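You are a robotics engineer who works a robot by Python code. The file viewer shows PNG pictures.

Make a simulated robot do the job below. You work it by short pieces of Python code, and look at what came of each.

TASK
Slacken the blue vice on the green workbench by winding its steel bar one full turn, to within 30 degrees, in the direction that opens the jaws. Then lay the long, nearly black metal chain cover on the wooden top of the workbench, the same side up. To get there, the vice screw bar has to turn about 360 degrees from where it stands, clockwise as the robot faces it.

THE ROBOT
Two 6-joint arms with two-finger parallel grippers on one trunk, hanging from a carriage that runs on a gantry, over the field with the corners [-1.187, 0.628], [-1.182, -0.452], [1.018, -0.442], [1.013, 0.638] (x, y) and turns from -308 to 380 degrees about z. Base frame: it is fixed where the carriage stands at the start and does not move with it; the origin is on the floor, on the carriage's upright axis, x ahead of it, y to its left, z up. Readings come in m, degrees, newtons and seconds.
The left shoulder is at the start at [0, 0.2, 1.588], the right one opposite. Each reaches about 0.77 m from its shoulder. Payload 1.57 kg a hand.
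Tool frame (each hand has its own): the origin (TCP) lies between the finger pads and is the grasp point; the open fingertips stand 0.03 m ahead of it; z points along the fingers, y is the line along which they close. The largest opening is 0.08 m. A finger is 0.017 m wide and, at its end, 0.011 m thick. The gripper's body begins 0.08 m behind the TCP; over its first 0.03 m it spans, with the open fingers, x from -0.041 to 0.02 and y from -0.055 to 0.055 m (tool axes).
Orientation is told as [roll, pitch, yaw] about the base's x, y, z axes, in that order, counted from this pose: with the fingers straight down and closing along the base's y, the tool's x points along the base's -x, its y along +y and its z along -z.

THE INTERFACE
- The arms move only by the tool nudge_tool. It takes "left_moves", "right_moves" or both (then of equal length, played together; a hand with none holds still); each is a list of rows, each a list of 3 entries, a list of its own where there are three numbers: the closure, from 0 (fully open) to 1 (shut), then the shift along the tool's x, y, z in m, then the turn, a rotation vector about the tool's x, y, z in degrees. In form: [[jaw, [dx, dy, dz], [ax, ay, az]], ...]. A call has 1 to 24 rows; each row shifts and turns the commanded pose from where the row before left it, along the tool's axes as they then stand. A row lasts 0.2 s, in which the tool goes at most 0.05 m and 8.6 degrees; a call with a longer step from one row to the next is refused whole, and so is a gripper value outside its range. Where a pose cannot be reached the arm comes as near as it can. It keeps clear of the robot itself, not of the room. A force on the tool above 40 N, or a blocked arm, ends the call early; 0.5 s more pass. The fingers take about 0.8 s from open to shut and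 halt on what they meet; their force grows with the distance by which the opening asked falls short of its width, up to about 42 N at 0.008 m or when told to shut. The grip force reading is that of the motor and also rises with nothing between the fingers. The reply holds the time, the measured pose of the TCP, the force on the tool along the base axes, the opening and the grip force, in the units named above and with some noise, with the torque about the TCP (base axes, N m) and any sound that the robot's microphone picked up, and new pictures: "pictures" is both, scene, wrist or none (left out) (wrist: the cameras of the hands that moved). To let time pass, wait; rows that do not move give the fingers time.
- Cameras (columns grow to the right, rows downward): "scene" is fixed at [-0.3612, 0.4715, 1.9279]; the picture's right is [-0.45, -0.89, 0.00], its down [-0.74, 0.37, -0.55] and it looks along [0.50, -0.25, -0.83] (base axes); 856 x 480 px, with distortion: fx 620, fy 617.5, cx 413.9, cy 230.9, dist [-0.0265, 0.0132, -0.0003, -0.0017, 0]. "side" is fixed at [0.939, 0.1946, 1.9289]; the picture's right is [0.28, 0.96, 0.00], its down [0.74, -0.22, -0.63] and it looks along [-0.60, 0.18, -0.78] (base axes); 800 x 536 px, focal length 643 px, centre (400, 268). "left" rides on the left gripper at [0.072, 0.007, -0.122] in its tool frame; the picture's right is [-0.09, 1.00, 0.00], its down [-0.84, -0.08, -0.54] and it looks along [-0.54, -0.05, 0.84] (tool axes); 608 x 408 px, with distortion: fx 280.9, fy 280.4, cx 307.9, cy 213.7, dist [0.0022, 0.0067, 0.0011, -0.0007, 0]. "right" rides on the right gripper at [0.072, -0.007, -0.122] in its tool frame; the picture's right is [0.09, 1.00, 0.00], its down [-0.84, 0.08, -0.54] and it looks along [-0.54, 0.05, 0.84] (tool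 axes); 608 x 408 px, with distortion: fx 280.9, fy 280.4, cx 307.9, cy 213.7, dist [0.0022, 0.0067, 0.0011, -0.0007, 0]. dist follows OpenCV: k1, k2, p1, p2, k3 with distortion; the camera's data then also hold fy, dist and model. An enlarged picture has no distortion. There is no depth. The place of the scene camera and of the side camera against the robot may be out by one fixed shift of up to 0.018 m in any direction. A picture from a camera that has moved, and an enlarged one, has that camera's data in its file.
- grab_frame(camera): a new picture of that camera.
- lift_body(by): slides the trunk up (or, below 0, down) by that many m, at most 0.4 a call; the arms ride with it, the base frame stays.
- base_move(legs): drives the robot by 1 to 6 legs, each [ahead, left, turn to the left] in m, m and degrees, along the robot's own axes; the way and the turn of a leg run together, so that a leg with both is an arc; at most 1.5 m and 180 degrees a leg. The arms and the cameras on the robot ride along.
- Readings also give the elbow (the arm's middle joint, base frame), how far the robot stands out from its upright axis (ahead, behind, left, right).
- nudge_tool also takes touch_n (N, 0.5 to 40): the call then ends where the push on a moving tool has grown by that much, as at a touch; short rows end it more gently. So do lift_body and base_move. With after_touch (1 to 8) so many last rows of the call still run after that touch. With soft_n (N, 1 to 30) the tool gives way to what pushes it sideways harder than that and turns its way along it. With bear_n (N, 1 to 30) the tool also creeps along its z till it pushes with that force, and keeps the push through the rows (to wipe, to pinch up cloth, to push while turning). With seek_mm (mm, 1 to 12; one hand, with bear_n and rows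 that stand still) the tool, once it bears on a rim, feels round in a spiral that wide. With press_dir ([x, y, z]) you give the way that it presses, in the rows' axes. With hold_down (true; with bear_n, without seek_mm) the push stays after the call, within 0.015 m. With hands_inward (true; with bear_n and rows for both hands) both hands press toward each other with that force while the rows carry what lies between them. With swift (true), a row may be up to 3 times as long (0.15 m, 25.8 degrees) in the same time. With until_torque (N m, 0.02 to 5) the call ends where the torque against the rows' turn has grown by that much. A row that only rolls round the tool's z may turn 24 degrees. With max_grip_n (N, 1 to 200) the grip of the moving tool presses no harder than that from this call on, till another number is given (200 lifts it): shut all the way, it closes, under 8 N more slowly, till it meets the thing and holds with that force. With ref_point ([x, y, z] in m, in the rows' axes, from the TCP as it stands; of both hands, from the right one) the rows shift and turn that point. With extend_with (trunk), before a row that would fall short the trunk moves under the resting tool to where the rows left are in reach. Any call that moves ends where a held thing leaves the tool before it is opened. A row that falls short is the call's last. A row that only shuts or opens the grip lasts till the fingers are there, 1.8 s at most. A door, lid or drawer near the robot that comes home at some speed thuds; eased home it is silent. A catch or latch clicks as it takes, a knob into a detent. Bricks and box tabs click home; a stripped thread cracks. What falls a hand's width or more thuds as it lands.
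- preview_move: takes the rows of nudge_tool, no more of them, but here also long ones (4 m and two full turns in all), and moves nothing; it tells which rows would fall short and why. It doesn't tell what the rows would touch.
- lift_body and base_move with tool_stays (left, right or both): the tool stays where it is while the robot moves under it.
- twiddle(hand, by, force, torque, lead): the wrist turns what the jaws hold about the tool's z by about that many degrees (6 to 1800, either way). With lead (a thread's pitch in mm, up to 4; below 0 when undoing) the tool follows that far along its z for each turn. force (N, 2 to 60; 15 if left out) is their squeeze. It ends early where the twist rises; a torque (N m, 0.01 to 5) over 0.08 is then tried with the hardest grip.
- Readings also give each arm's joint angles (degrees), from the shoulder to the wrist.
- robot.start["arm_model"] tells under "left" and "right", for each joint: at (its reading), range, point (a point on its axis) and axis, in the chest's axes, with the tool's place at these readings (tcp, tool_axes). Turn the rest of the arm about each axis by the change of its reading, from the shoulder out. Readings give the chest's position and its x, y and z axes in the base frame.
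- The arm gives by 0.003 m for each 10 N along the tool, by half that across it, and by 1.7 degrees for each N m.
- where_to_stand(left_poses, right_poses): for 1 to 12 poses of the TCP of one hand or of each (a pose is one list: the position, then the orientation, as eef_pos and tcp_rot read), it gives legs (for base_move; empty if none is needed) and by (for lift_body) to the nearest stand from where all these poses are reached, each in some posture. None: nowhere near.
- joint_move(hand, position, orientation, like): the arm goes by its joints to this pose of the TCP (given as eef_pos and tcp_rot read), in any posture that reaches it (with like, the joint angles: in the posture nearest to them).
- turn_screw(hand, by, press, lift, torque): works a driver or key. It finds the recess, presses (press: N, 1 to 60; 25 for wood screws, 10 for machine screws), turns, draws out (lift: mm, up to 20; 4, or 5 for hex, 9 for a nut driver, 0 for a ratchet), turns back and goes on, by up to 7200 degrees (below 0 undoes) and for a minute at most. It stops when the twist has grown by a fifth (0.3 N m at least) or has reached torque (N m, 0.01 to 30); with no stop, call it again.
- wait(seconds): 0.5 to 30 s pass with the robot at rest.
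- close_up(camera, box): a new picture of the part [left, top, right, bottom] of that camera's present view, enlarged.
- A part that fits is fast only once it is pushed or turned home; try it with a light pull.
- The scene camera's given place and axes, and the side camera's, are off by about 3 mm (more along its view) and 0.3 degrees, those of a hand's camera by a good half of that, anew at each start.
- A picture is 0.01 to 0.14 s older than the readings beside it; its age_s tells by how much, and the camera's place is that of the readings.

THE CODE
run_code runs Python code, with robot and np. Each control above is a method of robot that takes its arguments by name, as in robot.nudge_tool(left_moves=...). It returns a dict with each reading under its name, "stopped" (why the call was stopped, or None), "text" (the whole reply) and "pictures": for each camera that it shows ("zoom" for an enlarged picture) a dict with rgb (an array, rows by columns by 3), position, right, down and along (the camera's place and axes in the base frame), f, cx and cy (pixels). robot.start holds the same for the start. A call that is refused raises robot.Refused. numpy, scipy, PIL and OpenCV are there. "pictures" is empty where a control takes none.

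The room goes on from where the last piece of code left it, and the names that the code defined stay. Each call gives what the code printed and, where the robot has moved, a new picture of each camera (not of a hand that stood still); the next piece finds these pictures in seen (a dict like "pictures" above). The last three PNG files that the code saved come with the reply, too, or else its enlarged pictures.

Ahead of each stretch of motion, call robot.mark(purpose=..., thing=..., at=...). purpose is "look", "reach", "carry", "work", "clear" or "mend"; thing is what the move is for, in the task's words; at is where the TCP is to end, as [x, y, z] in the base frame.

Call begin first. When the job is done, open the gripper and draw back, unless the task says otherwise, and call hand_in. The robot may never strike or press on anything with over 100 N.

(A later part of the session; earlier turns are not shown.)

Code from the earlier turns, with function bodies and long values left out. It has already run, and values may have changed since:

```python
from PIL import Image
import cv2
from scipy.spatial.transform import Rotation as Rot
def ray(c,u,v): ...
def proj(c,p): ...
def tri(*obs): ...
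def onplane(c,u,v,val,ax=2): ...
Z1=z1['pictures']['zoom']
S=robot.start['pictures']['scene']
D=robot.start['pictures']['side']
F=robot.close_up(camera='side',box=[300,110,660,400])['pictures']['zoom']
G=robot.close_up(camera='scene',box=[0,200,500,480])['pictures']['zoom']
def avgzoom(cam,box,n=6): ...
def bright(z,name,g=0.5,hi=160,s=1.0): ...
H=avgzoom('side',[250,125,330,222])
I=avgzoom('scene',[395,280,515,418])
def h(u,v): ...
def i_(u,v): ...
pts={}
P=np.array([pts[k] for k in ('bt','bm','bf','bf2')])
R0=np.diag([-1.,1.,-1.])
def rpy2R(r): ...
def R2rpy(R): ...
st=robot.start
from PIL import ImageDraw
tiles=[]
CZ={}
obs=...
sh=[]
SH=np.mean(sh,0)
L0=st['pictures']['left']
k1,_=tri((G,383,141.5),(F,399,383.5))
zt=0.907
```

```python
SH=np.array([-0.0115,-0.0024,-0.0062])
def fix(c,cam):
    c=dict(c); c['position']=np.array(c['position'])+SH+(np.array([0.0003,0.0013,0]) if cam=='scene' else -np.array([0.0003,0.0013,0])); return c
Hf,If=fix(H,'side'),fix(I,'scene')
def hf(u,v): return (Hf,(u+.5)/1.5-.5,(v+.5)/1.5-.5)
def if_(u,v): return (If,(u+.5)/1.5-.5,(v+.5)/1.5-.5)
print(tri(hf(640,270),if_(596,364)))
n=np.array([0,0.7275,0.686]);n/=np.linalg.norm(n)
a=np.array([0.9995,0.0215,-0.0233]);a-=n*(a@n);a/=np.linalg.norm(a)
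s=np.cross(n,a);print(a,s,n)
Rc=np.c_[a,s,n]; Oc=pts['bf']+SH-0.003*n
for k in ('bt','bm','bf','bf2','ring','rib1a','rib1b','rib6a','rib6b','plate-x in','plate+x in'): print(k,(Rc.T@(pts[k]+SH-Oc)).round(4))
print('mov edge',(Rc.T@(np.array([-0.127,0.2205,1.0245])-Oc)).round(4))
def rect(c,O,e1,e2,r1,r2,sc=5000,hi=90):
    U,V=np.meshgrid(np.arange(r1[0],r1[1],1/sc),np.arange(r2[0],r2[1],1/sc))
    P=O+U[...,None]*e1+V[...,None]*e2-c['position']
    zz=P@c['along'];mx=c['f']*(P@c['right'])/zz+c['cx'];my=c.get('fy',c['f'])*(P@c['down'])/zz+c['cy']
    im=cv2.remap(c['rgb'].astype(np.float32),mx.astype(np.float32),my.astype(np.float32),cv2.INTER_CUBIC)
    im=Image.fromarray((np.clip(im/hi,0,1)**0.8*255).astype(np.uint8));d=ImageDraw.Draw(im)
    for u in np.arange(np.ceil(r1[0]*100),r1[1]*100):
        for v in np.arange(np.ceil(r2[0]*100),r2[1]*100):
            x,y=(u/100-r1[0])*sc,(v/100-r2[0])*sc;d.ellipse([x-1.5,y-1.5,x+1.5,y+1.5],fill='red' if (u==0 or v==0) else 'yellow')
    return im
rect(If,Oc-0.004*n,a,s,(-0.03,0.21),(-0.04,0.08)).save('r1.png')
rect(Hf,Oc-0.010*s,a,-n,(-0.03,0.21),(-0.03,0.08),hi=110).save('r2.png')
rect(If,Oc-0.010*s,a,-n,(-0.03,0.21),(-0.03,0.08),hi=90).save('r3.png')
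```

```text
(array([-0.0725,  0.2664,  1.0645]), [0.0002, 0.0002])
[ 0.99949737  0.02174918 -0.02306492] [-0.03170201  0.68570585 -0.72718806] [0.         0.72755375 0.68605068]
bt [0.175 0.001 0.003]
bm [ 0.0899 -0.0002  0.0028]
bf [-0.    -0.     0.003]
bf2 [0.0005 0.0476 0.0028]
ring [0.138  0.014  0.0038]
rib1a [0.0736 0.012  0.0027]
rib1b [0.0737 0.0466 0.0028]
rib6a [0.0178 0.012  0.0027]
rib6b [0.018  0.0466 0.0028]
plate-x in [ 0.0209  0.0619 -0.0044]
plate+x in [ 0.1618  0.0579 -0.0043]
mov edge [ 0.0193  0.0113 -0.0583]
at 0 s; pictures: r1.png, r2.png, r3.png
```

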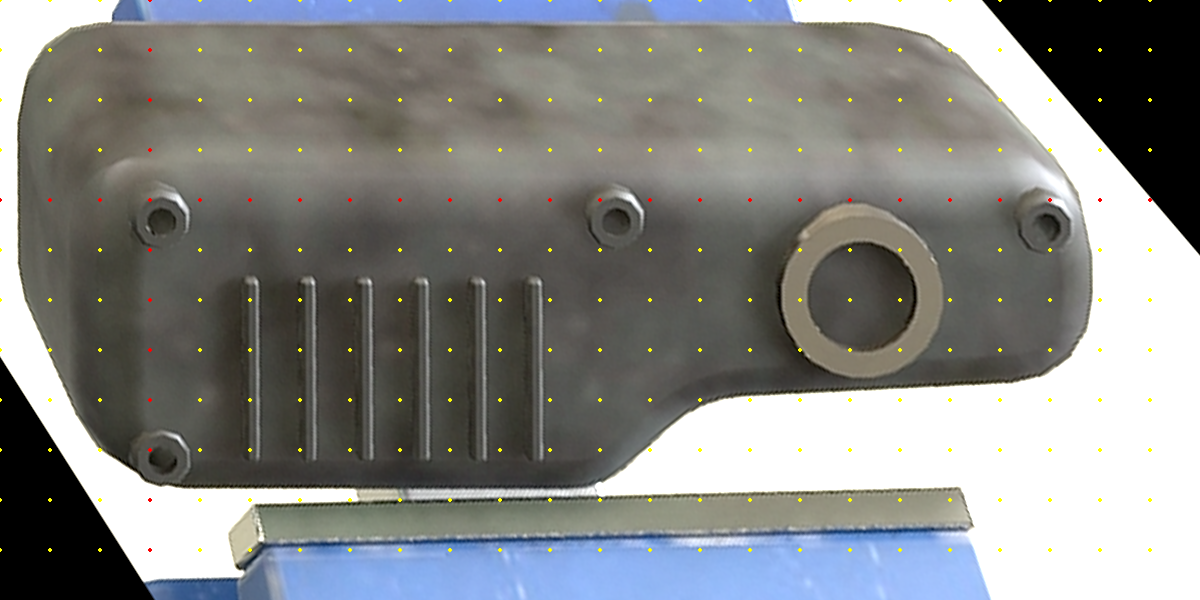

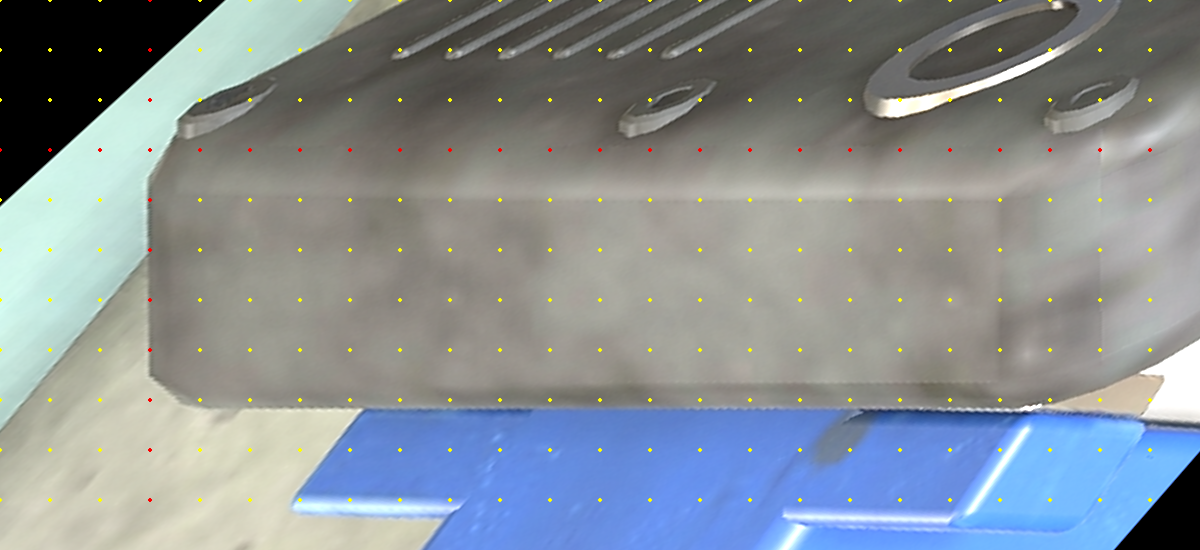

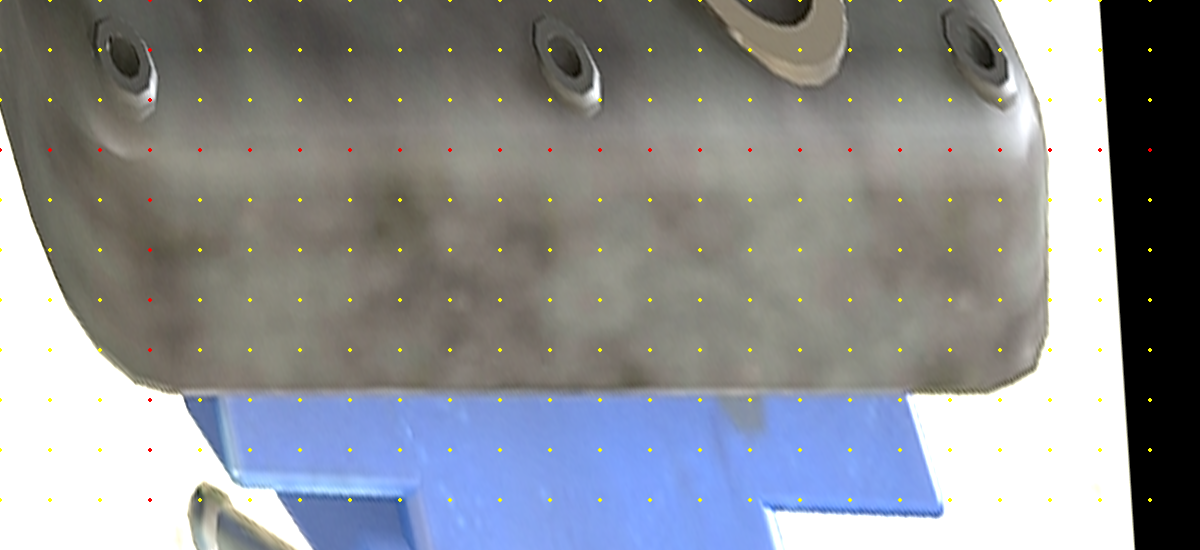

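```python
from scipy.optimize import least_squares
AM=robot.start['arm_model']
def fk(hand,q,full=False):
    m=AM[hand];R=np.eye(3);t=np.zeros(3);P=[]
    for i in range(7):
        ax=np.array(m['axis'][i]);p=np.array(m['point'][i]);P.append(R@p+t)
        if not ax.any(): continue
        Ri=cv2.Rodrigues(ax/np.linalg.norm(ax)*np.radians(q[i]-m['at'][i]))[0]
        t=R@(p-Ri@p)+t;R=R@Ri
    T=np.array(m['tool_axes']).T
    return (R@np.array(m['tcp'])+t,R@T,P) if full else (R@np.array(m['tcp'])+t,R@T)
IDX=[0,1,3,4,5,6]
def ik(hand,p,R,chest,hd,q0):
    Rz=Rot.from_euler('z',hd,degrees=True).as_matrix();pl=Rz.T@(np.array(p)-chest);Rl=Rz.T@R
    rg=np.array(AM[hand]['range'])[IDX]
    def f(x):
        q=np.zeros(7);q[IDX]=x;pp,RR=fk(hand,q)
        return np.r_[(pp-pl)*1000,np.degrees(cv2.Rodrigues(Rl.T@RR)[0].ravel())*3]
    r=least_squares(f,np.clip(np.array(q0,float)[IDX],rg[:,0]+.1,rg[:,1]-.1),bounds=(rg[:,0],rg[:,1]),max_nfev=40)
    q=np.zeros(7);q[IDX]=r.x
    return q,np.linalg.norm(r.fun),np.min(np.minimum(r.x-rg[:,0],rg[:,1]-r.x))
def frame(z,y):
    z=np.array(z,float)/np.linalg.norm(z);y=np.array(y,float);y=y-z*(y@z);y/=np.linalg.norm(y);return np.c_[np.cross(y,z),y,z]
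Rg=frame(a-n,s);Pg=Oc+Rc@[0.006,0.0245,-0.019]
HUB=np.array([-0.0557,0.147,0.9467])
Rp=frame([1,0,-1],[0,1,0]);Pp=np.array([-0.06,0.55,0.933])
print(Pg,R2rpy(Rg))
np.set_printoptions(suppress=True,linewidth=170)
for ch in ([-0.45,0.05,1.33],[-0.45,0.12,1.3],[-0.4,0.1,1.35],[-0.5,0.1,1.25],[-0.35,0.1,1.38],[-0.45,0.2,1.3]):
  for hd in (0,-15):
    ch=np.array(ch);print(ch,hd)
    for nm,p,R in (('pre',Pg-0.08*Rg[:,2],Rg),('g',Pg,Rg),('lift',Pg+[0,0,0.08],Rg),('placeA',Pp,Rg),('place',Pp,Rp)):
        out=[ik('left',p,R,ch,hd,q0) for q0 in ([20,0,0,80,0,-30,0],[20,0,0,80,120,60,-90],[20,0,0,80,-120,60,90])]
        print('  L',nm,[(q.round().astype(int).tolist(),round(m)) for q,e,m in out if e<1])
    for dx,dz in ((0.036,-0.036),(-0.036,0.036)):
        out=[ik('right',HUB+[dx,-0.02,dz],rpy2R([90,0,0]),ch,hd,q0) for q0 in ([0,20,0,60,90,90,0],[0,20,0,60,-90,90,0])]
        print('  R',[(q.round().astype(int).tolist(),round(m)) for q,e,m in out if e<1])
```

```text
[-0.14067972  0.25782411  1.04215239] [-55.41243999 -27.9565425   36.85815249]
[-0.45  0.05  1.33] 0
  L pre []
  L g []
  L lift []
  L placeA []
  L place [([52, 22, 0, 84, -145, 77, 128], 19)]
  R []
  R [([-8, 20, 0, 59, -89, 82, 170], 2)]
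[-0.45  0.05  1.33] -15
  L pre []
  L g []
  L lift []
  L placeA [([82, 45, 0, 30, -122, 92, 128], 23)]
  L place [([75, 17, 0, 91, -142, 83, 124], 22)]
  R []
  R [([-21, 49, 0, 2, -86, 85, 141], 0)]
[-0.45  0.12  1.3 ] 0
  L pre []
  L g []
  L lift []
  L placeA [([56, 29, 0, 68, -120, 94, 152], 20)]
  L place [([45, 13, 0, 104, -150, 83, 141], 14)]
  R []
  R []
[-0.45  0.12  1.3 ] -15
  L pre []
  L g []
  L lift []
  L placeA [([78, 24, 0, 76, -119, 102, 152], 13)]
  L place [([68, 8, 0, 111, -146, 89, 136], 18)]
  R []
  R []
[-0.4   0.1   1.35] 0
  L pre []
  L g []
  L lift []
  L placeA [([63, 29, 0, 56, -121, 95, 138], 20)]
  L place [([54, 8, 0, 99, -144, 79, 128], 20)]
  R []
  R [([0, 9, 0, 70, -90, 90, 170], 2)]
[-0.4   0.1   1.35] -15
  L pre []
  L g []
  L lift []
  L placeA [([86, 25, 0, 63, -122, 102, 137], 13)]
  L place [([78, 4, 0, 104, -141, 85, 122], 23)]
  R []
  R [([-14, 22, 0, 52, -90, 91, 164], 8)]
[-0.5   0.1   1.25] 0
  L pre []
  L g []
  L lift []
  L placeA [([52, 40, 0, 59, -120, 93, 157], 15)]
  L place [([42, 26, 0, 98, -152, 87, 146], 12)]
  R []
  R []
[-0.5   0.1   1.25] -15
  L pre []
  L g []
  L lift []
  L placeA [([73, 34, 0, 70, -119, 100, 158], 14)]
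  L place [([63, 20, 0, 107, -148, 93, 143], 16)]
  R []
  R []
[-0.35  0.1   1.38] 0
  L pre []
  L g [([55, -35, 0, 143, -119, 99, 163], 4)]
  L lift []
  L placeA [([70, 25, 0, 54, -123, 98, 130], 17)]
  L place [([62, 2, 0, 99, -140, 80, 118], 24)]
  R []
  R [([0, 1, 0, 73, -90, 90, 164], 8), ([0, 1, 0, 73, -90, 90, 164], 8)]
[-0.35  0.1   1.38] -15
  L pre []
  L g []
  L lift []
  L placeA [([93, 23, 0, 58, -125, 105, 127], 10)]
  L place [([88, 0, 0, 102, -137, 87, 110], 19)]
  R []
  R [([-14, 13, 0, 58, -90, 91, 161], 11)]
[-0.45  0.2   1.3 ] 0
  L pre []
  L g []
  L lift []
  L placeA [([49, 16, 0, 89, -121, 92, 163], 9)]
  L place [([33, 4, 0, 116, -157, 82, 152], 7)]
  R []
  R []
[-0.45  0.2   1.3 ] -15
  L pre []
  L g []
  L lift []
  L placeA [([71, 11, 0, 96, -119, 100, 161], 11)]
  L place [([56, -2, 0, 124, -152, 86, 146], 12)]
  R []
  R [([-1, 36, 0, 40, -94, 104, 165], 7)]
at 0 s; pictures: none, as the robot has not moved
```

```python
def Rz_(t): c,s_=np.cos(t),np.sin(t);return np.array([[c,-s_,0],[s_,c,0],[0,0,1]])
def Ry_(t): c,s_=np.cos(t),np.sin(t);return np.array([[c,0,s_],[0,1,0],[-s_,0,c]])
def Rx_(t): c,s_=np.cos(t),np.sin(t);return np.array([[1,0,0],[0,c,-s_],[0,s_,c]])
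for hand in ('left','right'):
    p,R,P=fk(hand,np.zeros(7),True);print(p.round(4),R.round(3).tolist(),np.round(P,4).tolist())
p,Rzero,P=fk('right',np.zeros(7),True)
u1=(P[3]-P[1])[[0,2]];u2=(P[5]-P[3])[[0,2]];L1,L2=np.linalg.norm(u1),np.linalg.norm(u2);o1,o2=np.arctan2(u1[0],-u1[1]),np.arctan2(u2[0],-u2[1]);L3=0.225
RG=np.array(AM['left']['range'])[IDX]
def wrap(x): return (x+180)%360-180
def aik(hand,p,R,chest,hd):
    sg=1 if hand=='left' else -1
    Z=Rz_(np.radians(hd));w=Z.T@(p-L3*R[:,2]-chest)-[0,sg*0.1996,0];Rl=Z.T@R;out=[]
    for back in (0,1):
        y=np.arctan2(w[1],w[0])+np.pi*back;r=np.hypot(w[0],w[1])*(1-2*back);d=np.hypot(r,w[2])
        c=(d*d-L1*L1-L2*L2)/(2*L1*L2)
        if abs(c)>1: continue
        e=np.arccos(c);t1=np.arctan2(r,-w[2])-np.arctan2(L2*np.sin(e),L1+L2*np.cos(e))
        q2=t1-o1;q4=t1+e-o2-q2
        M=(Rz_(y)@Ry_(-(q2+q4))).T@Rl@R0.T
        for sb in (1,-1):
            b=sb*np.arccos(np.clip(M[2,2],-1,1));al=np.arctan2(sb*M[1,2],sb*M[0,2]);ga=np.arctan2(sb*M[2,1],-sb*M[2,0])
            q=wrap(np.degrees([sg*y,q2,0,q4,sg*al,-b,sg*ga]));m=np.min(np.minimum(q[IDX]-RG[:,0],RG[:,1]-q[IDX]));out.append((m,q,(back,-sb)))
    return out
print([(round(m),q.round(),b) for m,q,b in aik('left',Pp,Rp,np.array([-0.45,0.05,1.33]),0)])
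print([(round(m),q.round(),b) for m,q,b in aik('right',HUB+[-0.036,-0.02,0.036],rpy2R([90,0,0]),np.array([-0.45,0.05,1.33]),0)])
def marg(hand,poses,ch,hd,br,skip7=False):
    mm=99
    for p,R in poses:
        o=[x for x in aik(hand,p,R,ch,hd) if x[2]==br]
        if not o: return -99
        q=o[0][1][IDX];v=np.minimum(q-RG[:,0],RG[:,1]-q);v[2]=min(v[2],(q[2]-10)/2)
        mm=min(mm,v[:5].min() if skip7 else v.min())
        if mm<0: break
    return mm
circ=[(HUB+[0.05*np.cos(t),-0.02,0.05*np.sin(t)],rpy2R([90,0,0])) for t in np.radians([-45,45,135,225])]
import itertools,time
t0=time.time();ok=[]
for cx,cy,cz,hd in itertools.product(np.arange(-0.65,-0.1,0.05),np.arange(-0.2,0.4,0.05),np.arange(1.15,1.45,0.04),range(-45,61,15)):
    ch=np.array([cx,cy,cz]);m=marg('right',circ,ch,hd,(0,1),True)
    if m>4: ok.append((m,ch,hd))
print(len(ok),time.time()-t0)
for pit in (35,45,60,75,90):
  for fl in (1,-1):
    R=frame(np.cos(np.radians(pit))*a-np.sin(np.radians(pit))*n,fl*s)
    ps=[(Pg,R),(Pg-0.06*R[:,2],R),(Pg+[0,0,0.06],R)]
    for br in ((0,1),(0,-1)):
        res=sorted([(min(m,marg('left',ps,ch,hd,br)),ch.round(2).tolist(),hd) for m,ch,hd in ok],reverse=True)[:3]
        print(pit,fl,br,[(round(r[0]),r[1],r[2]) for r in res])
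```

```text
[-0.0001  0.1996 -0.763 ] [[-1.0, -0.0, -0.0], [-0.0, 1.0, 0.0], [0.0, 0.0, -1.0]] [[0.0, 0.1996, 0.0952], [0.0, 0.1996, 0.0], [0.0, 0.1996, -0.0909], [0.0335, 0.1996, -0.3029], [-0.0, 0.1996, -0.3781], [-0.0, 0.1996, -0.538], [-0.0001, 0.1995, -0.608]]
[-0.     -0.1996 -0.763 ] [[-1.0, -0.0, -0.0], [-0.0, 1.0, -0.0], [0.0, -0.0, -1.0]] [[0.0, -0.1996, 0.0952], [0.0, -0.1996, 0.0], [0.0, -0.1996, -0.0908], [0.0334, -0.1996, -0.3029], [-0.0001, -0.1996, -0.3781], [0.0, -0.1996, -0.538], [0.0, -0.1996, -0.608]]
[(-22, array([ 52.,  22.,   0.,  84.,  35., -77., -52.]), (0, -1)), (19, array([  52.,   22.,    0.,   84., -145.,   77.,  128.]), (0, 1)), (-28, array([-128.,  -94.,    0.,   84.,  -62.,  -39., -167.]), (1, -1)), (-28, array([-128.,  -94.,    0.,   84.,  118.,   39.,   13.]), (1, 1))]
[(-27, array([ -8.,  20.,   0.,  59.,  91., -82., -10.]), (0, -1)), (2, array([ -8.,  20.,   0.,  59., -89.,  82., 170.]), (0, 1)), (-65, array([172., -72.,   0.,  59., -82., -88., -77.]), (1, -1)), (-65, array([172., -72.,   0.,  59.,  98.,  88., 103.]), (1, 1))]
1913 1.1536791324615479
35 1 (0, 1) [(17, [-0.6, 0.1, 1.15], 45), (16, [-0.6, 0.1, 1.19], 45), (16, [-0.55, 0.05, 1.15], 45)]
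35 1 (0, -1) [(-2, [-0.3, 0.15, 1.35], 15), (-3, [-0.65, 0.05, 1.19], 60), (-7, [-0.65, 0.05, 1.15], 60)]
35 -1 (0, 1) [(25, [-0.5, -0.0, 1.27], 60), (25, [-0.55, -0.0, 1.23], 60), (25, [-0.5, -0.05, 1.27], 60)]
35 -1 (0, -1) [(0, [-0.3, 0.15, 1.39], 15), (-3, [-0.65, 0.05, 1.19], 60), (-6, [-0.3, 0.15, 1.35], 15)]
45 1 (0, 1) [(16, [-0.6, 0.1, 1.15], 45), (13, [-0.55, 0.1, 1.23], 45), (13, [-0.35, -0.15, 1.39], 60)]
45 1 (0, -1) [(-12, [-0.65, 0.15, 1.15], 60), (-15, [-0.35, 0.2, 1.31], 0), (-18, [-0.3, 0.15, 1.39], 15)]
45 -1 (0, 1) [(21, [-0.55, -0.0, 1.23], 60), (21, [-0.5, -0.0, 1.31], 60), (21, [-0.55, -0.0, 1.27], 60)]
45 -1 (0, -1) [(-12, [-0.65, 0.15, 1.15], 60), (-15, [-0.35, 0.2, 1.31], 0), (-18, [-0.3, 0.15, 1.39], 15)]
60 1 (0, 1) [(9, [-0.6, 0.15, 1.15], 45), (9, [-0.6, 0.15, 1.19], 45), (8, [-0.55, 0.1, 1.23], 45)]
60 1 (0, -1) [(-29, [-0.25, 0.1, 1.15], -15), (-29, [-0.3, 0.1, 1.15], -15), (-30, [-0.55, 0.05, 1.27], 60)]
60 -1 (0, 1) [(14, [-0.5, -0.0, 1.31], 60), (14, [-0.6, 0.1, 1.19], 45), (13, [-0.6, 0.05, 1.19], 45)]
60 -1 (0, -1) [(-29, [-0.25, 0.1, 1.15], -15), (-29, [-0.3, 0.1, 1.15], -15), (-30, [-0.55, 0.05, 1.27], 60)]
75 1 (0, 1) [(4, [-0.55, 0.15, 1.23], 45), (3, [-0.6, 0.1, 1.15], 30), (3, [-0.6, 0.15, 1.15], 30)]
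75 1 (0, -1) [(-31, [-0.3, 0.15, 1.15], -30), (-32, [-0.3, 0.15, 1.15], -15), (-33, [-0.25, 0.1, 1.15], -15)]
75 -1 (0, 1) [(8, [-0.55, 0.1, 1.27], 45), (7, [-0.55, 0.15, 1.27], 45), (5, [-0.55, 0.1, 1.23], 45)]
75 -1 (0, -1) [(-31, [-0.3, 0.15, 1.15], -30), (-32, [-0.3, 0.15, 1.15], -15), (-33, [-0.25, 0.1, 1.15], -15)]
90 1 (0, 1) [(0, [-0.4, 0.05, 1.35], 60), (-1, [-0.35, -0.0, 1.39], 60), (-1, [-0.55, 0.15, 1.19], 30)]
90 1 (0, -1) [(-29, [-0.25, 0.15, 1.15], -30), (-29, [-0.25, 0.15, 1.15], -15), (-32, [-0.3, 0.15, 1.15], -30)]
90 -1 (0, 1) [(0, [-0.45, 0.1, 1.35], 45), (0, [-0.4, 0.05, 1.35], 60), (-1, [-0.5, 0.1, 1.23], 45)]
90 -1 (0, -1) [(-29, [-0.25, 0.15, 1.15], -30), (-29, [-0.25, 0.15, 1.15], -15), (-32, [-0.3, 0.15, 1.15], -30)]
at 0 s; pictures: none, as the robot has not moved
```

```python
pit=33
zt_=np.cos(np.radians(pit))*a-np.sin(np.radians(pit))*n
Rg=frame(zt_,-s);Pg=Oc+Rc@[0.032,0.0245,-0.039]-0.03*zt_
Rrel=Rc.T@Rg
print(Pg,R2rpy(Rg),Rc.T@(Pg-Oc))
res=[]
for cx,cy,cz,hd in itertools.product(np.arange(-0.62,-0.3,0.03),np.arange(-0.1,0.25,0.03),np.arange(1.2,1.42,0.03),range(10,61,10)):
    ch=np.array([cx,cy,cz]);m=marg('right',circ+[(HUB+[-0.01,-0.09,0.05],circ[0][1])],ch,hd,(0,1),True)
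    if m<8: continue
    m2=marg('left',[(Pg,Rg),(Pg-0.09*Rg[:,2],Rg),(Pg+[0,0,0.07],Rg)],ch,hd,(0,1))
    if m2<8: continue
    Y=Rz_(np.radians(25))
    m3=marg('left',[(np.array([-0.09,0.52,0.93]),Y@Rrel)],ch,hd,(0,1))
    m4=marg('left',[(np.array([-0.09,0.54,0.945]),Y@Rg)],ch,hd,(0,1))
    res.append((round(min(m,m2,m3)),round(m),round(m2),round(m3),round(m4),ch.round(2).tolist(),hd))
res.sort(reverse=True)
for r in res[:25]: print(r)
print()
for r in sorted(res,key=lambda r:-min(r[0],r[4]))[:10]: print(r)
```

```text
[-0.13984025  0.25517892  1.0396215 ] [  61.61190618   34.25024509 -131.19087204] [ 0.00683988  0.0245     -0.02266083]
(16, 22, 16, 17, -99, [-0.44, -0.04, 1.32], 40)
(16, 21, 16, 16, -99, [-0.41, -0.01, 1.35], 40)
(15, 16, 15, 16, -99, [-0.41, -0.01, 1.32], 50)
(15, 15, 16, 18, -99, [-0.38, 0.02, 1.38], 40)
(14, 19, 14, 18, -99, [-0.41, -0.04, 1.35], 40)
(14, 16, 14, 23, -99, [-0.38, -0.01, 1.38], 40)
(14, 15, 14, 20, -99, [-0.38, -0.01, 1.35], 50)
(14, 14, 20, 17, -99, [-0.44, -0.01, 1.35], 40)
(13, 28, 14, 13, -99, [-0.47, -0.07, 1.26], 40)
(13, 25, 13, 13, -99, [-0.44, -0.04, 1.26], 50)
(13, 24, 17, 13, -99, [-0.47, -0.04, 1.29], 40)
(13, 16, 18, 13, -99, [-0.41, -0.01, 1.35], 50)
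(13, 14, 13, 13, -99, [-0.44, -0.04, 1.32], 30)
(13, 13, 13, 14, 12, [-0.41, -0.01, 1.35], 30)
(12, 28, 13, 12, -99, [-0.44, -0.04, 1.29], 40)
(12, 27, 12, 17, -99, [-0.41, -0.04, 1.32], 40)
(12, 27, 12, 16, -99, [-0.44, -0.07, 1.29], 40)
(12, 25, 13, 12, -99, [-0.38, -0.04, 1.35], 50)
(12, 25, 12, 17, -99, [-0.41, -0.04, 1.29], 50)
(12, 17, 19, 12, -99, [-0.44, -0.01, 1.32], 50)
(12, 16, 12, 13, -99, [-0.5, -0.1, 1.23], 30)
(12, 15, 16, 12, -99, [-0.38, -0.01, 1.38], 50)
(12, 14, 13, 12, 16, [-0.38, 0.02, 1.35], 40)
(12, 14, 12, 17, -99, [-0.38, -0.04, 1.38], 40)
(12, 13, 12, 19, -99, [-0.35, -0.01, 1.38], 50)

(13, 13, 13, 14, 12, [-0.41, -0.01, 1.35], 30)
(12, 14, 13, 12, 16, [-0.38, 0.02, 1.35], 40)
(10, 23, 10, 10, 20, [-0.41, -0.01, 1.32], 30)
(10, 23, 10, 10, 10, [-0.44, -0.04, 1.29], 30)
(10, 13, 10, 20, 12, [-0.35, 0.02, 1.38], 40)
(9, 23, 9, 13, 14, [-0.38, -0.01, 1.32], 40)
(9, 15, 13, 9, 21, [-0.41, 0.02, 1.35], 30)
(9, 14, 11, 9, 22, [-0.38, 0.02, 1.32], 40)
(9, 11, 9, 11, 24, [-0.38, 0.05, 1.38], 30)
(9, 9, 20, 9, 9, [-0.41, 0.05, 1.38], 40)
at 0 s; pictures: none, as the robot has not moved
```

```python
CH=np.array([-0.42,-0.01,1.335]);HD=35
Rb=frame([0,1,0],[0,0,-1])
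print(Rb)
PreL=Pg-0.09*Rg[:,2];PreR=HUB+[0,-0.09,0.05]
def sol(hand,p,R,ch=None,hd=None):
    o=[x for x in aik(hand,p,R,CH if ch is None else ch,HD if hd is None else hd) if x[2]==(0,1)]
    return o[0][1] if o else None
Zs=Rz_(np.radians(HD))
for hand,p,R in (('left',PreL,Rg),('left',Pg,Rg),('left',Pg+[0,0,0.07],Rg),('right',PreR,Rb),('right',HUB+[0.05,-0.02,0],Rb),('right',HUB+[0,-0.02,-0.05],Rb),('right',HUB+[-0.05,-0.02,0],Rb)):
    q=sol(hand,p,R);_,_,P=fk(hand,q,True);print(hand,q.round(),'elbow',(CH+Zs@P[3]).round(3),'wrist',(CH+Zs@P[5]).round(3))
ch0=np.array(st['chest position']);TG={}
for hand,p,R in (('left',PreL,Rg),('right',PreR,Rb)):
    q1=sol(hand,p,R);q0=np.array(st[hand+'_joint angles']);pp,RR=fk(hand,q1);TG[hand]=(ch0+pp,RR,q1)
    for t in np.linspace(0,1,11):
        pp,RR,P=fk(hand,q0+(q1-q0)*t,True);print(hand,round(t,1),'tip',(ch0+pp+0.03*RR[:,2]).round(3),'el',(ch0+P[3]).round(2))
```

```text
[[ 1.  0.  0.]
 [-0.  0.  1.]
 [ 0. -1.  0.]]
left [  24.    4.    0.  126. -112.  100.    2.] elbow [-0.506  0.202  1.036] wrist [-0.404  0.374  1.163]
left [   7.    5.    0.  116. -122.   83.   -0.] elbow [-0.491  0.193  1.036] wrist [-0.328  0.34   1.128]
left [   7.   12.    0.  126. -122.   93.   14.] elbow [-0.463  0.218  1.046] wrist [-0.328  0.34   1.198]
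right [ 34.  -4.   0.  93. -90.  89.  -0.] elbow [-0.291 -0.173  1.031] wrist [-0.056 -0.168  0.997]
right [ 21.  11.   0.  62. -86.  76. -17.] elbow [-0.215 -0.151  1.045] wrist [-0.006 -0.098  0.947]
right [ 18.   7.   0.  54. -82.  75. -30.] elbow [-0.238 -0.153  1.039] wrist [-0.056 -0.098  0.897]
right [ 14.  -8.   0.  85. -85.  70. -13.] elbow [-0.314 -0.177  1.03 ] wrist [-0.106 -0.098  0.947]
left 0.0 tip [0.312 0.452 0.969] el [0.18 0.34 1.39]
left 0.1 tip [0.384 0.535 1.002] el [0.17 0.33 1.37]
left 0.2 tip [0.458 0.583 1.077] el [0.16 0.32 1.36]
left 0.3 tip [0.52  0.584 1.178] el [0.15 0.3  1.35]
left 0.4 tip [0.559 0.539 1.282] el [0.14 0.29 1.33]
left 0.5 tip [0.57  0.456 1.367] el [0.13 0.28 1.32]
left 0.6 tip [0.554 0.354 1.419] el [0.12 0.27 1.31]
left 0.7 tip [0.517 0.253 1.432] el [0.1  0.25 1.31]
left 0.8 tip [0.467 0.172 1.41 ] el [0.09 0.24 1.3 ]
left 0.9 tip [0.412 0.121 1.366] el [0.07 0.23 1.29]
left 1.0 tip [0.354 0.103 1.316] el [0.05 0.22 1.29]
right 0.0 tip [0.335 0.023 0.97 ] el [ 0.19 -0.07  1.39]
right 0.1 tip [ 0.435 -0.009  0.977] el [ 0.19 -0.1   1.37]
right 0.2 tip [ 0.517 -0.048  1.011] el [ 0.18 -0.13  1.35]
right 0.3 tip [ 0.572 -0.088  1.064] el [ 0.17 -0.16  1.34]
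right 0.4 tip [ 0.598 -0.124  1.126] el [ 0.15 -0.18  1.32]
right 0.5 tip [ 0.595 -0.149  1.187] el [ 0.13 -0.2   1.31]
right 0.6 tip [ 0.569 -0.16   1.236] el [ 0.11 -0.21  1.3 ]
right 0.7 tip [ 0.527 -0.16   1.268] el [ 0.08 -0.22  1.3 ]
right 0.8 tip [ 0.474 -0.152  1.279] el [ 0.06 -0.22  1.29]
right 0.9 tip [ 0.416 -0.14   1.271] el [ 0.04 -0.22  1.29]
right 1.0 tip [ 0.354 -0.131  1.249] el [ 0.01 -0.21  1.28]
at 0 s; pictures: none, as the robot has not moved
```

```python
def rv(R): return np.degrees(cv2.Rodrigues(R)[0].ravel())
def rows_from(p,R,poses,jaws):
    rows=[]
    if np.isscalar(jaws): jaws=[jaws]*len(poses)
    for (p2,R2),j in zip(poses,jaws):
        rows.append([float(j),(R.T@(p2-p)).tolist(),Rot.from_matrix(R.T@R2).as_rotvec(degrees=True).tolist()]);p,R=p2,R2
    return rows
def optpath(hand,q0,q1,N=12):
    def un(x):
        Q=np.zeros((N+1,7));Q[0]=q0;Q[-1]=q1;Q[1:-1,IDX]=x.reshape(N-1,6);return Q
    def f(x):
        Q=un(x);F=[fk(hand,q) for q in Q];r=[]
        for k in range(N):
            r+=[(F[k+1][0]-F[k][0])/0.03,rv(F[k][1].T@F[k+1][1])/8,(Q[k+1]-Q[k])/14]
        r.append(np.diff(Q,2,axis=0).ravel()/8)
        return np.concatenate(r)
    x0=np.linspace(q0,q1,N+1)[1:-1][:,IDX].ravel()
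    r=least_squares(f,x0,bounds=(np.tile(RG[:,0]+5,N-1),np.tile(RG[:,1]-10,N-1)),max_nfev=25)
    return un(r.x)
from scipy.interpolate import CubicSpline
RW={};QP={}
for hand in ('left','right'):
    Q=optpath(hand,np.array(st[hand+'_joint angles']),TG[hand][2])
    Q=CubicSpline(np.linspace(0,1,len(Q)),Q)(np.linspace(0,1,25));QP[hand]=Q
    F_=[fk(hand,q) for q in Q];F_=[(p+ch0,R) for p,R in F_]
    RW[hand]=rows_from(*F_[0],F_[1:],0)
    for q,(p,R) in list(zip(Q,F_))[::2]: print(hand,q.round(),(p+0.03*R[:,2]).round(3))
    print(max(np.linalg.norm(r[1]) for r in RW[hand]),max(np.linalg.norm(r[2]) for r in RW[hand]))
print(robot.preview_move(left_moves=RW['left'],right_moves=RW['right'])['text'])
```

```text
left [ 39.  42.   0.  12.   0. -55. -39.] [0.312 0.452 0.969]
left [ 32.  33.   0.  24.  -9. -44. -36.] [0.348 0.45  0.947]
left [ 27.  22.   0.  36. -19. -32. -33.] [0.377 0.437 0.944]
left [ 23.  13.   0.  46. -30. -19. -30.] [0.396 0.415 0.96 ]
left [ 22.   4.   0.  55. -42.  -7. -27.] [0.407 0.386 0.99 ]
left [ 23.  -2.   0.  63. -55.   6. -24.] [0.412 0.35  1.028]
left [ 26.  -7.   0.  71. -68.  19. -22.] [0.413 0.311 1.07 ]
left [ 28. -10.   0.  79. -79.  32. -19.] [0.413 0.271 1.113]
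left [ 31. -11.   0.  88. -90.  45. -16.] [0.41  0.232 1.155]
left [ 32. -10.   0.  97. -99.  59. -12.] [0.404 0.195 1.197]
left [  31.   -7.    0.  107. -105.   73.   -8.] [0.393 0.161 1.238]
left [  29.   -2.    0.  117. -109.   87.   -3.] [0.376 0.13  1.279]
left [  24.    4.    0.  126. -112.  100.    2.] [0.354 0.103 1.316]
0.02645907025428109 8.875521958372232
right [-34.  42.   0.  12.   0. -55.  34.] [0.335 0.023 0.97 ]
right [-34.  35.   0.  22.  -9. -48.  30.] [0.368 0.012 0.954]
right [-33.  27.   0.  32. -18. -40.  27.] [ 0.395 -0.     0.95 ]
right [-32.  19.   0.  41. -27. -30.  24.] [ 0.415 -0.013  0.957]
right [-28.  11.   0.  49. -36. -19.  20.] [ 0.426 -0.027  0.975]
right [-23.   5.   0.  56. -45.  -8.  17.] [ 0.43  -0.041  1.002]
right [-17.  -0.   0.  62. -54.   5.  14.] [ 0.428 -0.055  1.034]
right [ -9.  -4.   0.  67. -62.  18.  10.] [ 0.421 -0.066  1.069]
right [  0.  -7.   0.  72. -70.  32.   7.] [ 0.412 -0.077  1.105]
right [  9.  -8.   0.  77. -77.  46.   5.] [ 0.402 -0.087  1.142]
right [ 18.  -8.   0.  82. -83.  60.   3.] [ 0.39  -0.098  1.179]
right [ 26.  -6.   0.  88. -87.  74.   1.] [ 0.375 -0.113  1.216]
right [ 34.  -4.   0.  93. -90.  89.  -0.] [ 0.354 -0.131  1.249]
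0.021762843815090215 7.4053530946733215
every row is in reach
at 0 s; pictures: scene, side
```

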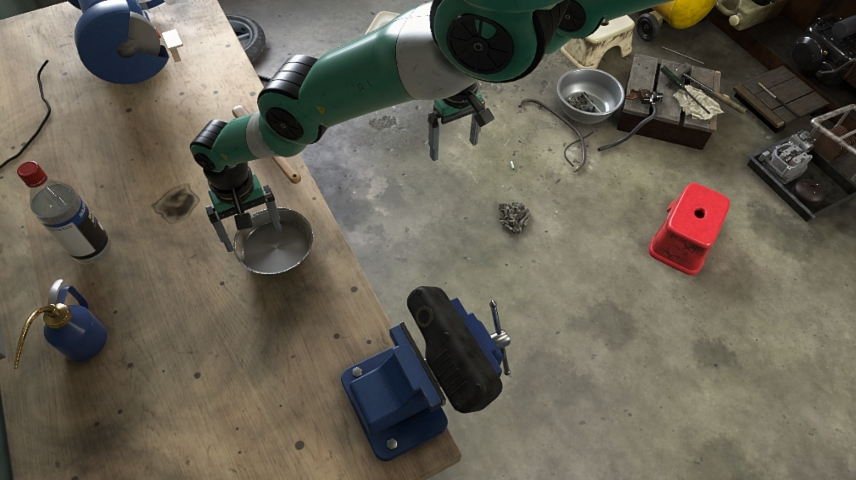

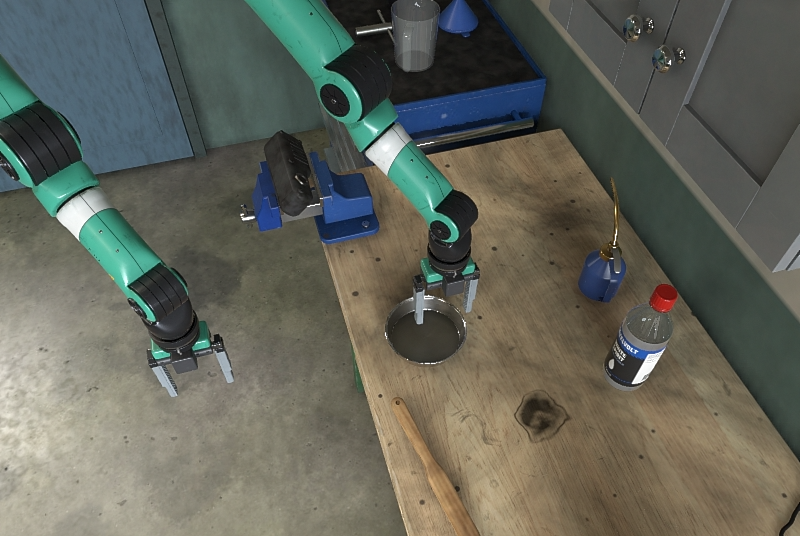

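```python
def optpath(hand,q0,q1,N=12,rise=0.22):
    def un(x):
        Q=np.zeros((N+1,7));Q[0]=q0;Q[-1]=q1;Q[1:-1,IDX]=x.reshape(N-1,6);return Q
    def f(x):
        Q=un(x);F=[fk(hand,q) for q in Q];r=[]
        for k in range(N):
            tip=ch0+F[k][0]+0.03*F[k][1][:,2]
            r+=[(F[k+1][0]-F[k][0])/0.04,rv(F[k][1].T@F[k+1][1])/4,(Q[k+1]-Q[k])/14,[min(0,tip[2]-0.969-rise*k/N)/0.004]]
        r.append(np.diff(Q,2,axis=0).ravel()/8)
        return np.concatenate(r)
    x0=np.linspace(q0,q1,N+1)[1:-1][:,IDX].ravel()
    r=least_squares(f,x0,bounds=(np.tile(RG[:,0]+5,N-1),np.tile(RG[:,1]-10,N-1)),max_nfev=30)
    return un(r.x)
for hand in ('left','right'):
    Q=optpath(hand,np.array(st[hand+'_joint angles']),TG[hand][2],rise=0.22 if hand=='left' else 0.1)
    Q=CubicSpline(np.linspace(0,1,len(Q)),Q)(np.linspace(0,1,25));QP[hand]=Q
    F_=[fk(hand,q) for q in Q];F_=[(p+ch0,R) for p,R in F_]
    RW[hand]=rows_from(*F_[0],F_[1:],0)
    for q,(p,R) in list(zip(Q,F_))[::2]: print(hand,q.round(),(p+0.03*R[:,2]).round(3),'low',round(min((p+R@v)[2] for v in ([0,.05,.03],[0,-.05,.03],[0.09,0,-0.11])),3))
    print(max(np.linalg.norm(r[1]) for r in RW[hand]),max(np.linalg.norm(r[2]) for r in RW[hand]))
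print(robot.preview_move(left_moves=RW['left'],right_moves=RW['right']))
```

```text
left [ 39.  42.   0.  12.   0. -55. -39.] [0.312 0.452 0.969] low 0.969
left [ 30.  40.   0.  20.  -6. -48. -37.] [0.394 0.452 0.987] low 0.977
left [ 23.  37.   0.  28. -14. -39. -35.] [0.459 0.435 1.005] low 0.985
left [ 17.  31.   0.  35. -24. -29. -32.] [0.503 0.408 1.024] low 0.994
left [ 14.  24.   0.  41. -37. -17. -28.] [0.525 0.376 1.042] low 1.004
left [ 13.  17.   0.  48. -51.  -5. -25.] [0.527 0.341 1.06 ] low 1.017
left [ 15.  10.   0.  55. -66.   8. -21.] [0.515 0.304 1.079] low 1.032
left [ 19.   5.   0.  64. -80.  22. -18.] [0.499 0.267 1.106] low 1.058
left [ 22.   1.   0.  75. -93.  37. -14.] [0.48 0.23 1.14] low 1.092
left [  25.   -1.    0.   87. -102.   52.  -11.] [0.459 0.196 1.181] low 1.134
left [  26.   -1.    0.  100. -109.   68.   -7.] [0.432 0.163 1.227] low 1.182
left [  26.    1.    0.  113. -112.   84.   -3.] [0.398 0.131 1.274] low 1.233
left [  24.    4.    0.  126. -112.  100.    2.] [0.354 0.103 1.316] low 1.279
0.041859056162269065 8.655868800422116
right [-34.  42.   0.  12.   0. -55.  34.] [0.335 0.023 0.97 ] low 0.97
right [-33.  40.   0.  18.  -9. -50.  30.] [0.389 0.016 0.977] low 0.974
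right [-33.  36.   0.  25. -19. -45.  26.] [0.431 0.006 0.985] low 0.979
right [-31.  31.   0.  32. -27. -37.  23.] [ 0.462 -0.006  0.994] low 0.982
right [-28.  24.   0.  39. -36. -28.  19.] [ 0.48  -0.022  1.002] low 0.984
right [-24.  17.   0.  46. -45. -17.  16.] [ 0.485 -0.04   1.014] low 0.99
right [-19.  10.   0.  53. -54.  -5.  13.] [ 0.483 -0.057  1.033] low 1.003
right [-11.   5.   0.  59. -63.   9.  10.] [ 0.473 -0.071  1.06 ] low 1.024
right [ -3.   0.   0.  66. -72.  24.   7.] [ 0.458 -0.083  1.092] low 1.052
right [  7.  -3.   0.  72. -79.  39.   4.] [ 0.438 -0.092  1.129] low 1.084
right [ 16.  -4.   0.  79. -85.  55.   2.] [ 0.416 -0.102  1.168] low 1.121
right [ 25.  -5.   0.  86. -89.  72.   1.] [ 0.389 -0.114  1.21 ] low 1.16
right [ 34.  -4.   0.  93. -90.  89.  -0.] [ 0.354 -0.131  1.249] low 1.199
0.02731691291674571 7.334169527300656
{'stopped': None, 'text': 'every row is in reach', 'every row is in reach': '', 'pictures': {}}
at 0 s; pictures: scene, side
```

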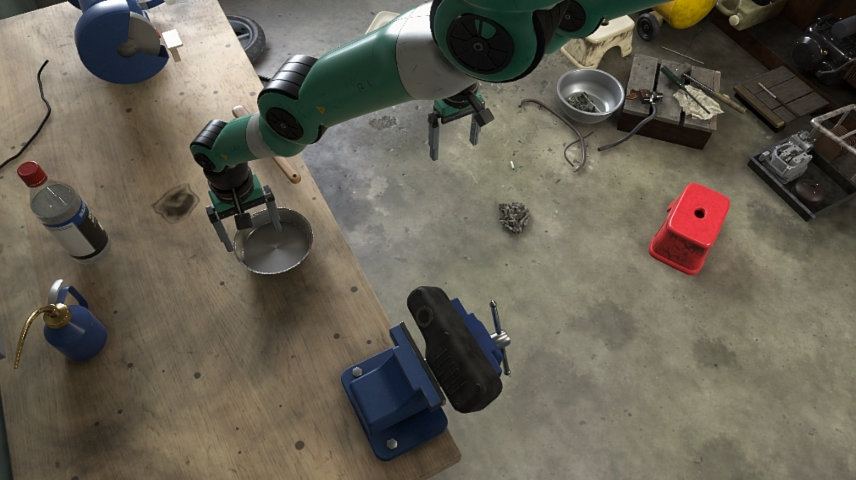

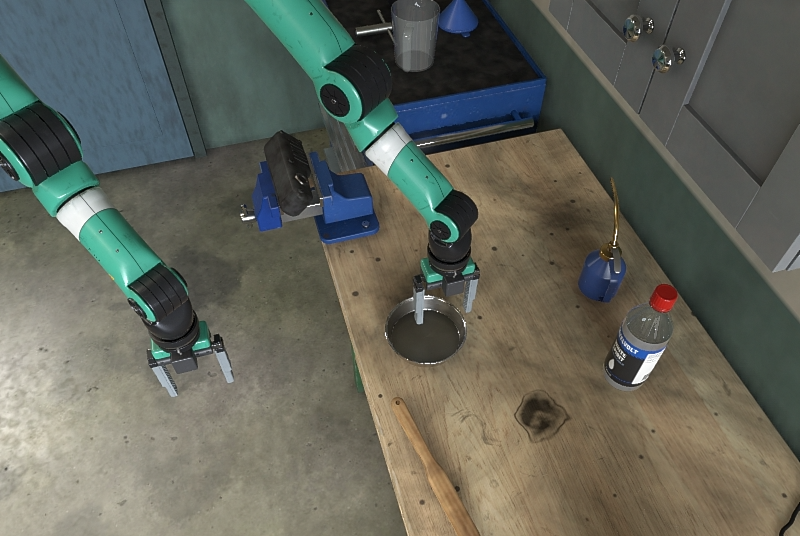

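```python
def resample(hand,Q,N=24):
    cs=CubicSpline(np.linspace(0,1,len(Q)),Q);t=np.linspace(0,1,200);F=[fk(hand,q) for q in cs(t)]
    d=np.r_[0,np.cumsum([max(np.linalg.norm(rv(F[k][1].T@F[k+1][1]))/8.6,np.linalg.norm(F[k+1][0]-F[k][0])/0.05) for k in range(199)])]
    return cs(np.interp(np.linspace(0,d[-1],N+1),d,t))
for hand in ('left','right'):
    F_=[fk(hand,q) for q in resample(hand,QP[hand])]
    RW[hand]=rows_from(*F_[0],F_[1:],0 if hand=='left' else np.clip(np.linspace(-0.8,1.3,24),0,1))
    print(max(np.linalg.norm(r[1]) for r in RW[hand]),max(np.linalg.norm(r[2]) for r in RW[hand]))
pv=robot.preview_move(left_moves=RW['left'],right_moves=RW['right'])['text'];print(pv)
if pv.startswith('every'):
    robot.mark(purpose='reach',thing='chain cover and vice screw bar',at=TG['left'][0].round(3).tolist())
    r=robot.nudge_tool(left_moves=RW['left'],right_moves=RW['right']);print(r['text'])
```

```text
0.03884493289841098 8.009801689654022
0.028887890851400675 6.499331031634829
every row is in reach
clock: 5.6
left_eef_pos: [0.3396, 0.1294, 1.3247]
left_tcp_rot: [61.4, 34.2, -166.0]
left_ft_force: [0.4, -0.6, 0.0]
left_torque: [0.02, 0.01, 0.01]
left_gripper_width: 0.0801
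left_gripper_force: 0.0
left_joint angles: [24.4, 4.2, 0.0, 126.3, -112.2, 100.3, 2.3]
left_elbow: [0.0509, 0.2243, 1.2895]
right_eef_pos: [0.3385, -0.1557, 1.2473]
right_tcp_rot: [-89.8, 0.3, 145.0]
right_ft_force: [-0.2, -0.7, -0.4]
right_torque: [0.02, -0.02, 0.0]
right_gripper_width: 0.0
right_gripper_force: 32.6
right_joint angles: [33.8, -3.2, 0.0, 93.0, -90.2, 88.7, -0.5]
right_elbow: [0.0143, -0.2096, 1.2854]
left joints allow a turn about the tool's z of: [170.0, -170.0]
right joints allow a turn about the tool's z of: [170.0, -170.0]
trunk travel left (down, up): [-0.587, 0.049]
robot x, y, heading: [0.0032, 0.0038, 0.1]
stands out: [0.378, 0.094, 0.359, 0.387]
chest position: [0.0001, -0.0012, 1.5873]
chest axes: [[1.0, 0.0, 0.0], [0.0, 1.0, 0.0], [0.0, 0.0, 1.0]]
at 6 s; pictures: scene, right, left, side
```

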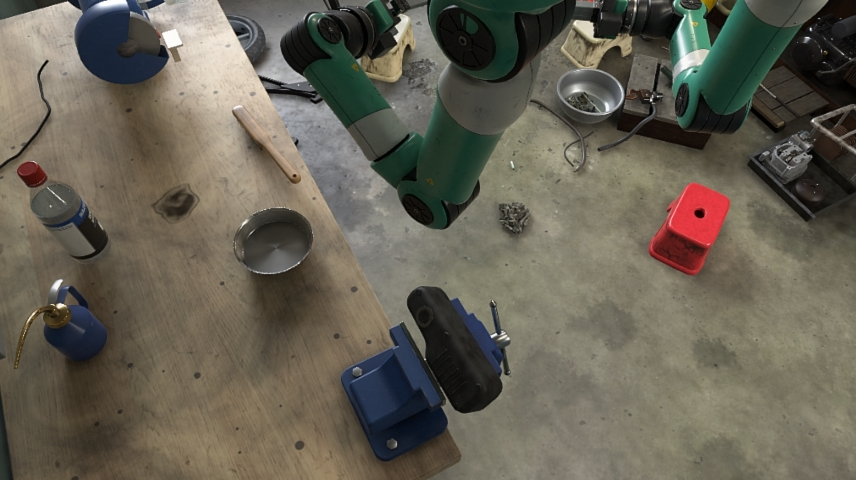

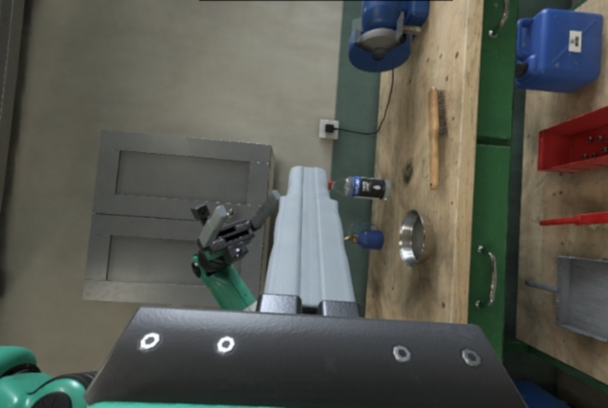

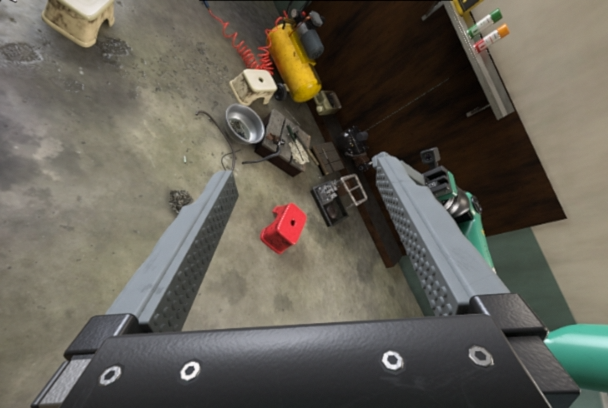

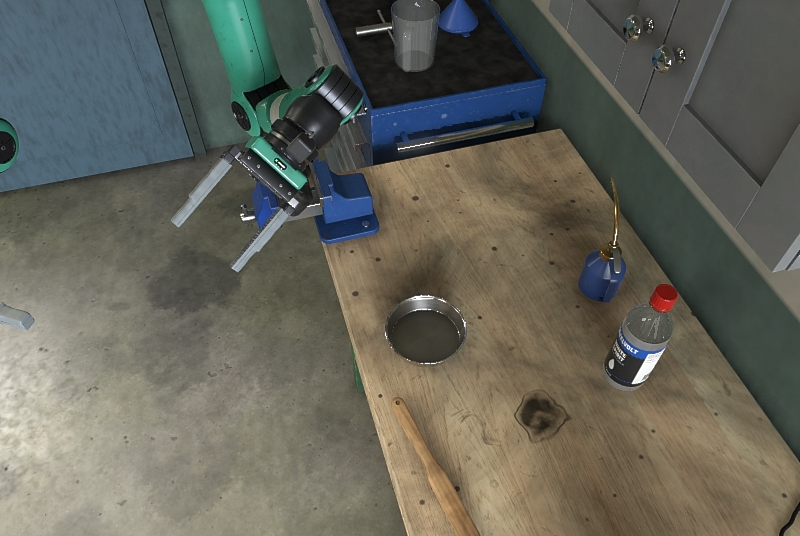

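```python
th=np.radians(HD);V=np.array([[np.sin(th),-(1-np.cos(th))],[1-np.cos(th),np.sin(th)]])/th
leg=np.linalg.solve(V,CH[:2]-ch0[:2]);print(leg)
robot.mark(purpose='reach',thing='chain cover and vice screw bar',at=PreL.round(3).tolist())
r=robot.base_move(legs=[[float(leg[0]),float(leg[1]),HD]]);print(r['text'])
```

```text
[-0.40964225  0.11978761]
clock: 8.3
left_eef_pos: [-0.2097, 0.2933, 1.3261]
left_tcp_rot: [61.6, 34.1, -131.3]
left_ft_force: [0.4, 0.0, 0.2]
left_torque: [0.01, -0.02, -0.01]
left_gripper_width: 0.0801
left_gripper_force: 0.1
left_joint angles: [24.4, 4.4, 0.0, 126.1, -111.9, 100.2, 2.2]
left_elbow: [-0.5023, 0.2068, 1.2866]
right_eef_pos: [-0.0501, 0.0598, 1.2489]
right_tcp_rot: [-89.9, 0.2, 179.5]
right_ft_force: [-0.9, 0.0, 0.8]
right_torque: [0.01, 0.02, 0.02]
right_gripper_width: 0.0
right_gripper_force: 32.7
right_joint angles: [33.6, -3.2, 0.0, 92.9, -90.1, 88.6, -0.5]
right_elbow: [-0.2894, -0.1687, 1.2837]
trunk travel left (down, up): [-0.587, 0.049]
robot x, y, heading: [-0.4177, -0.0053, 34.4]
stands out: [0.379, 0.094, 0.359, 0.387]
chest position: [-0.4153, -0.0046, 1.587]
chest axes: [[0.8233, 0.5676, 0.0001], [-0.5676, 0.8233, 0.0], [-0.0001, 0.0, 1.0]]
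at 8 s; pictures: scene, right, left, side
```

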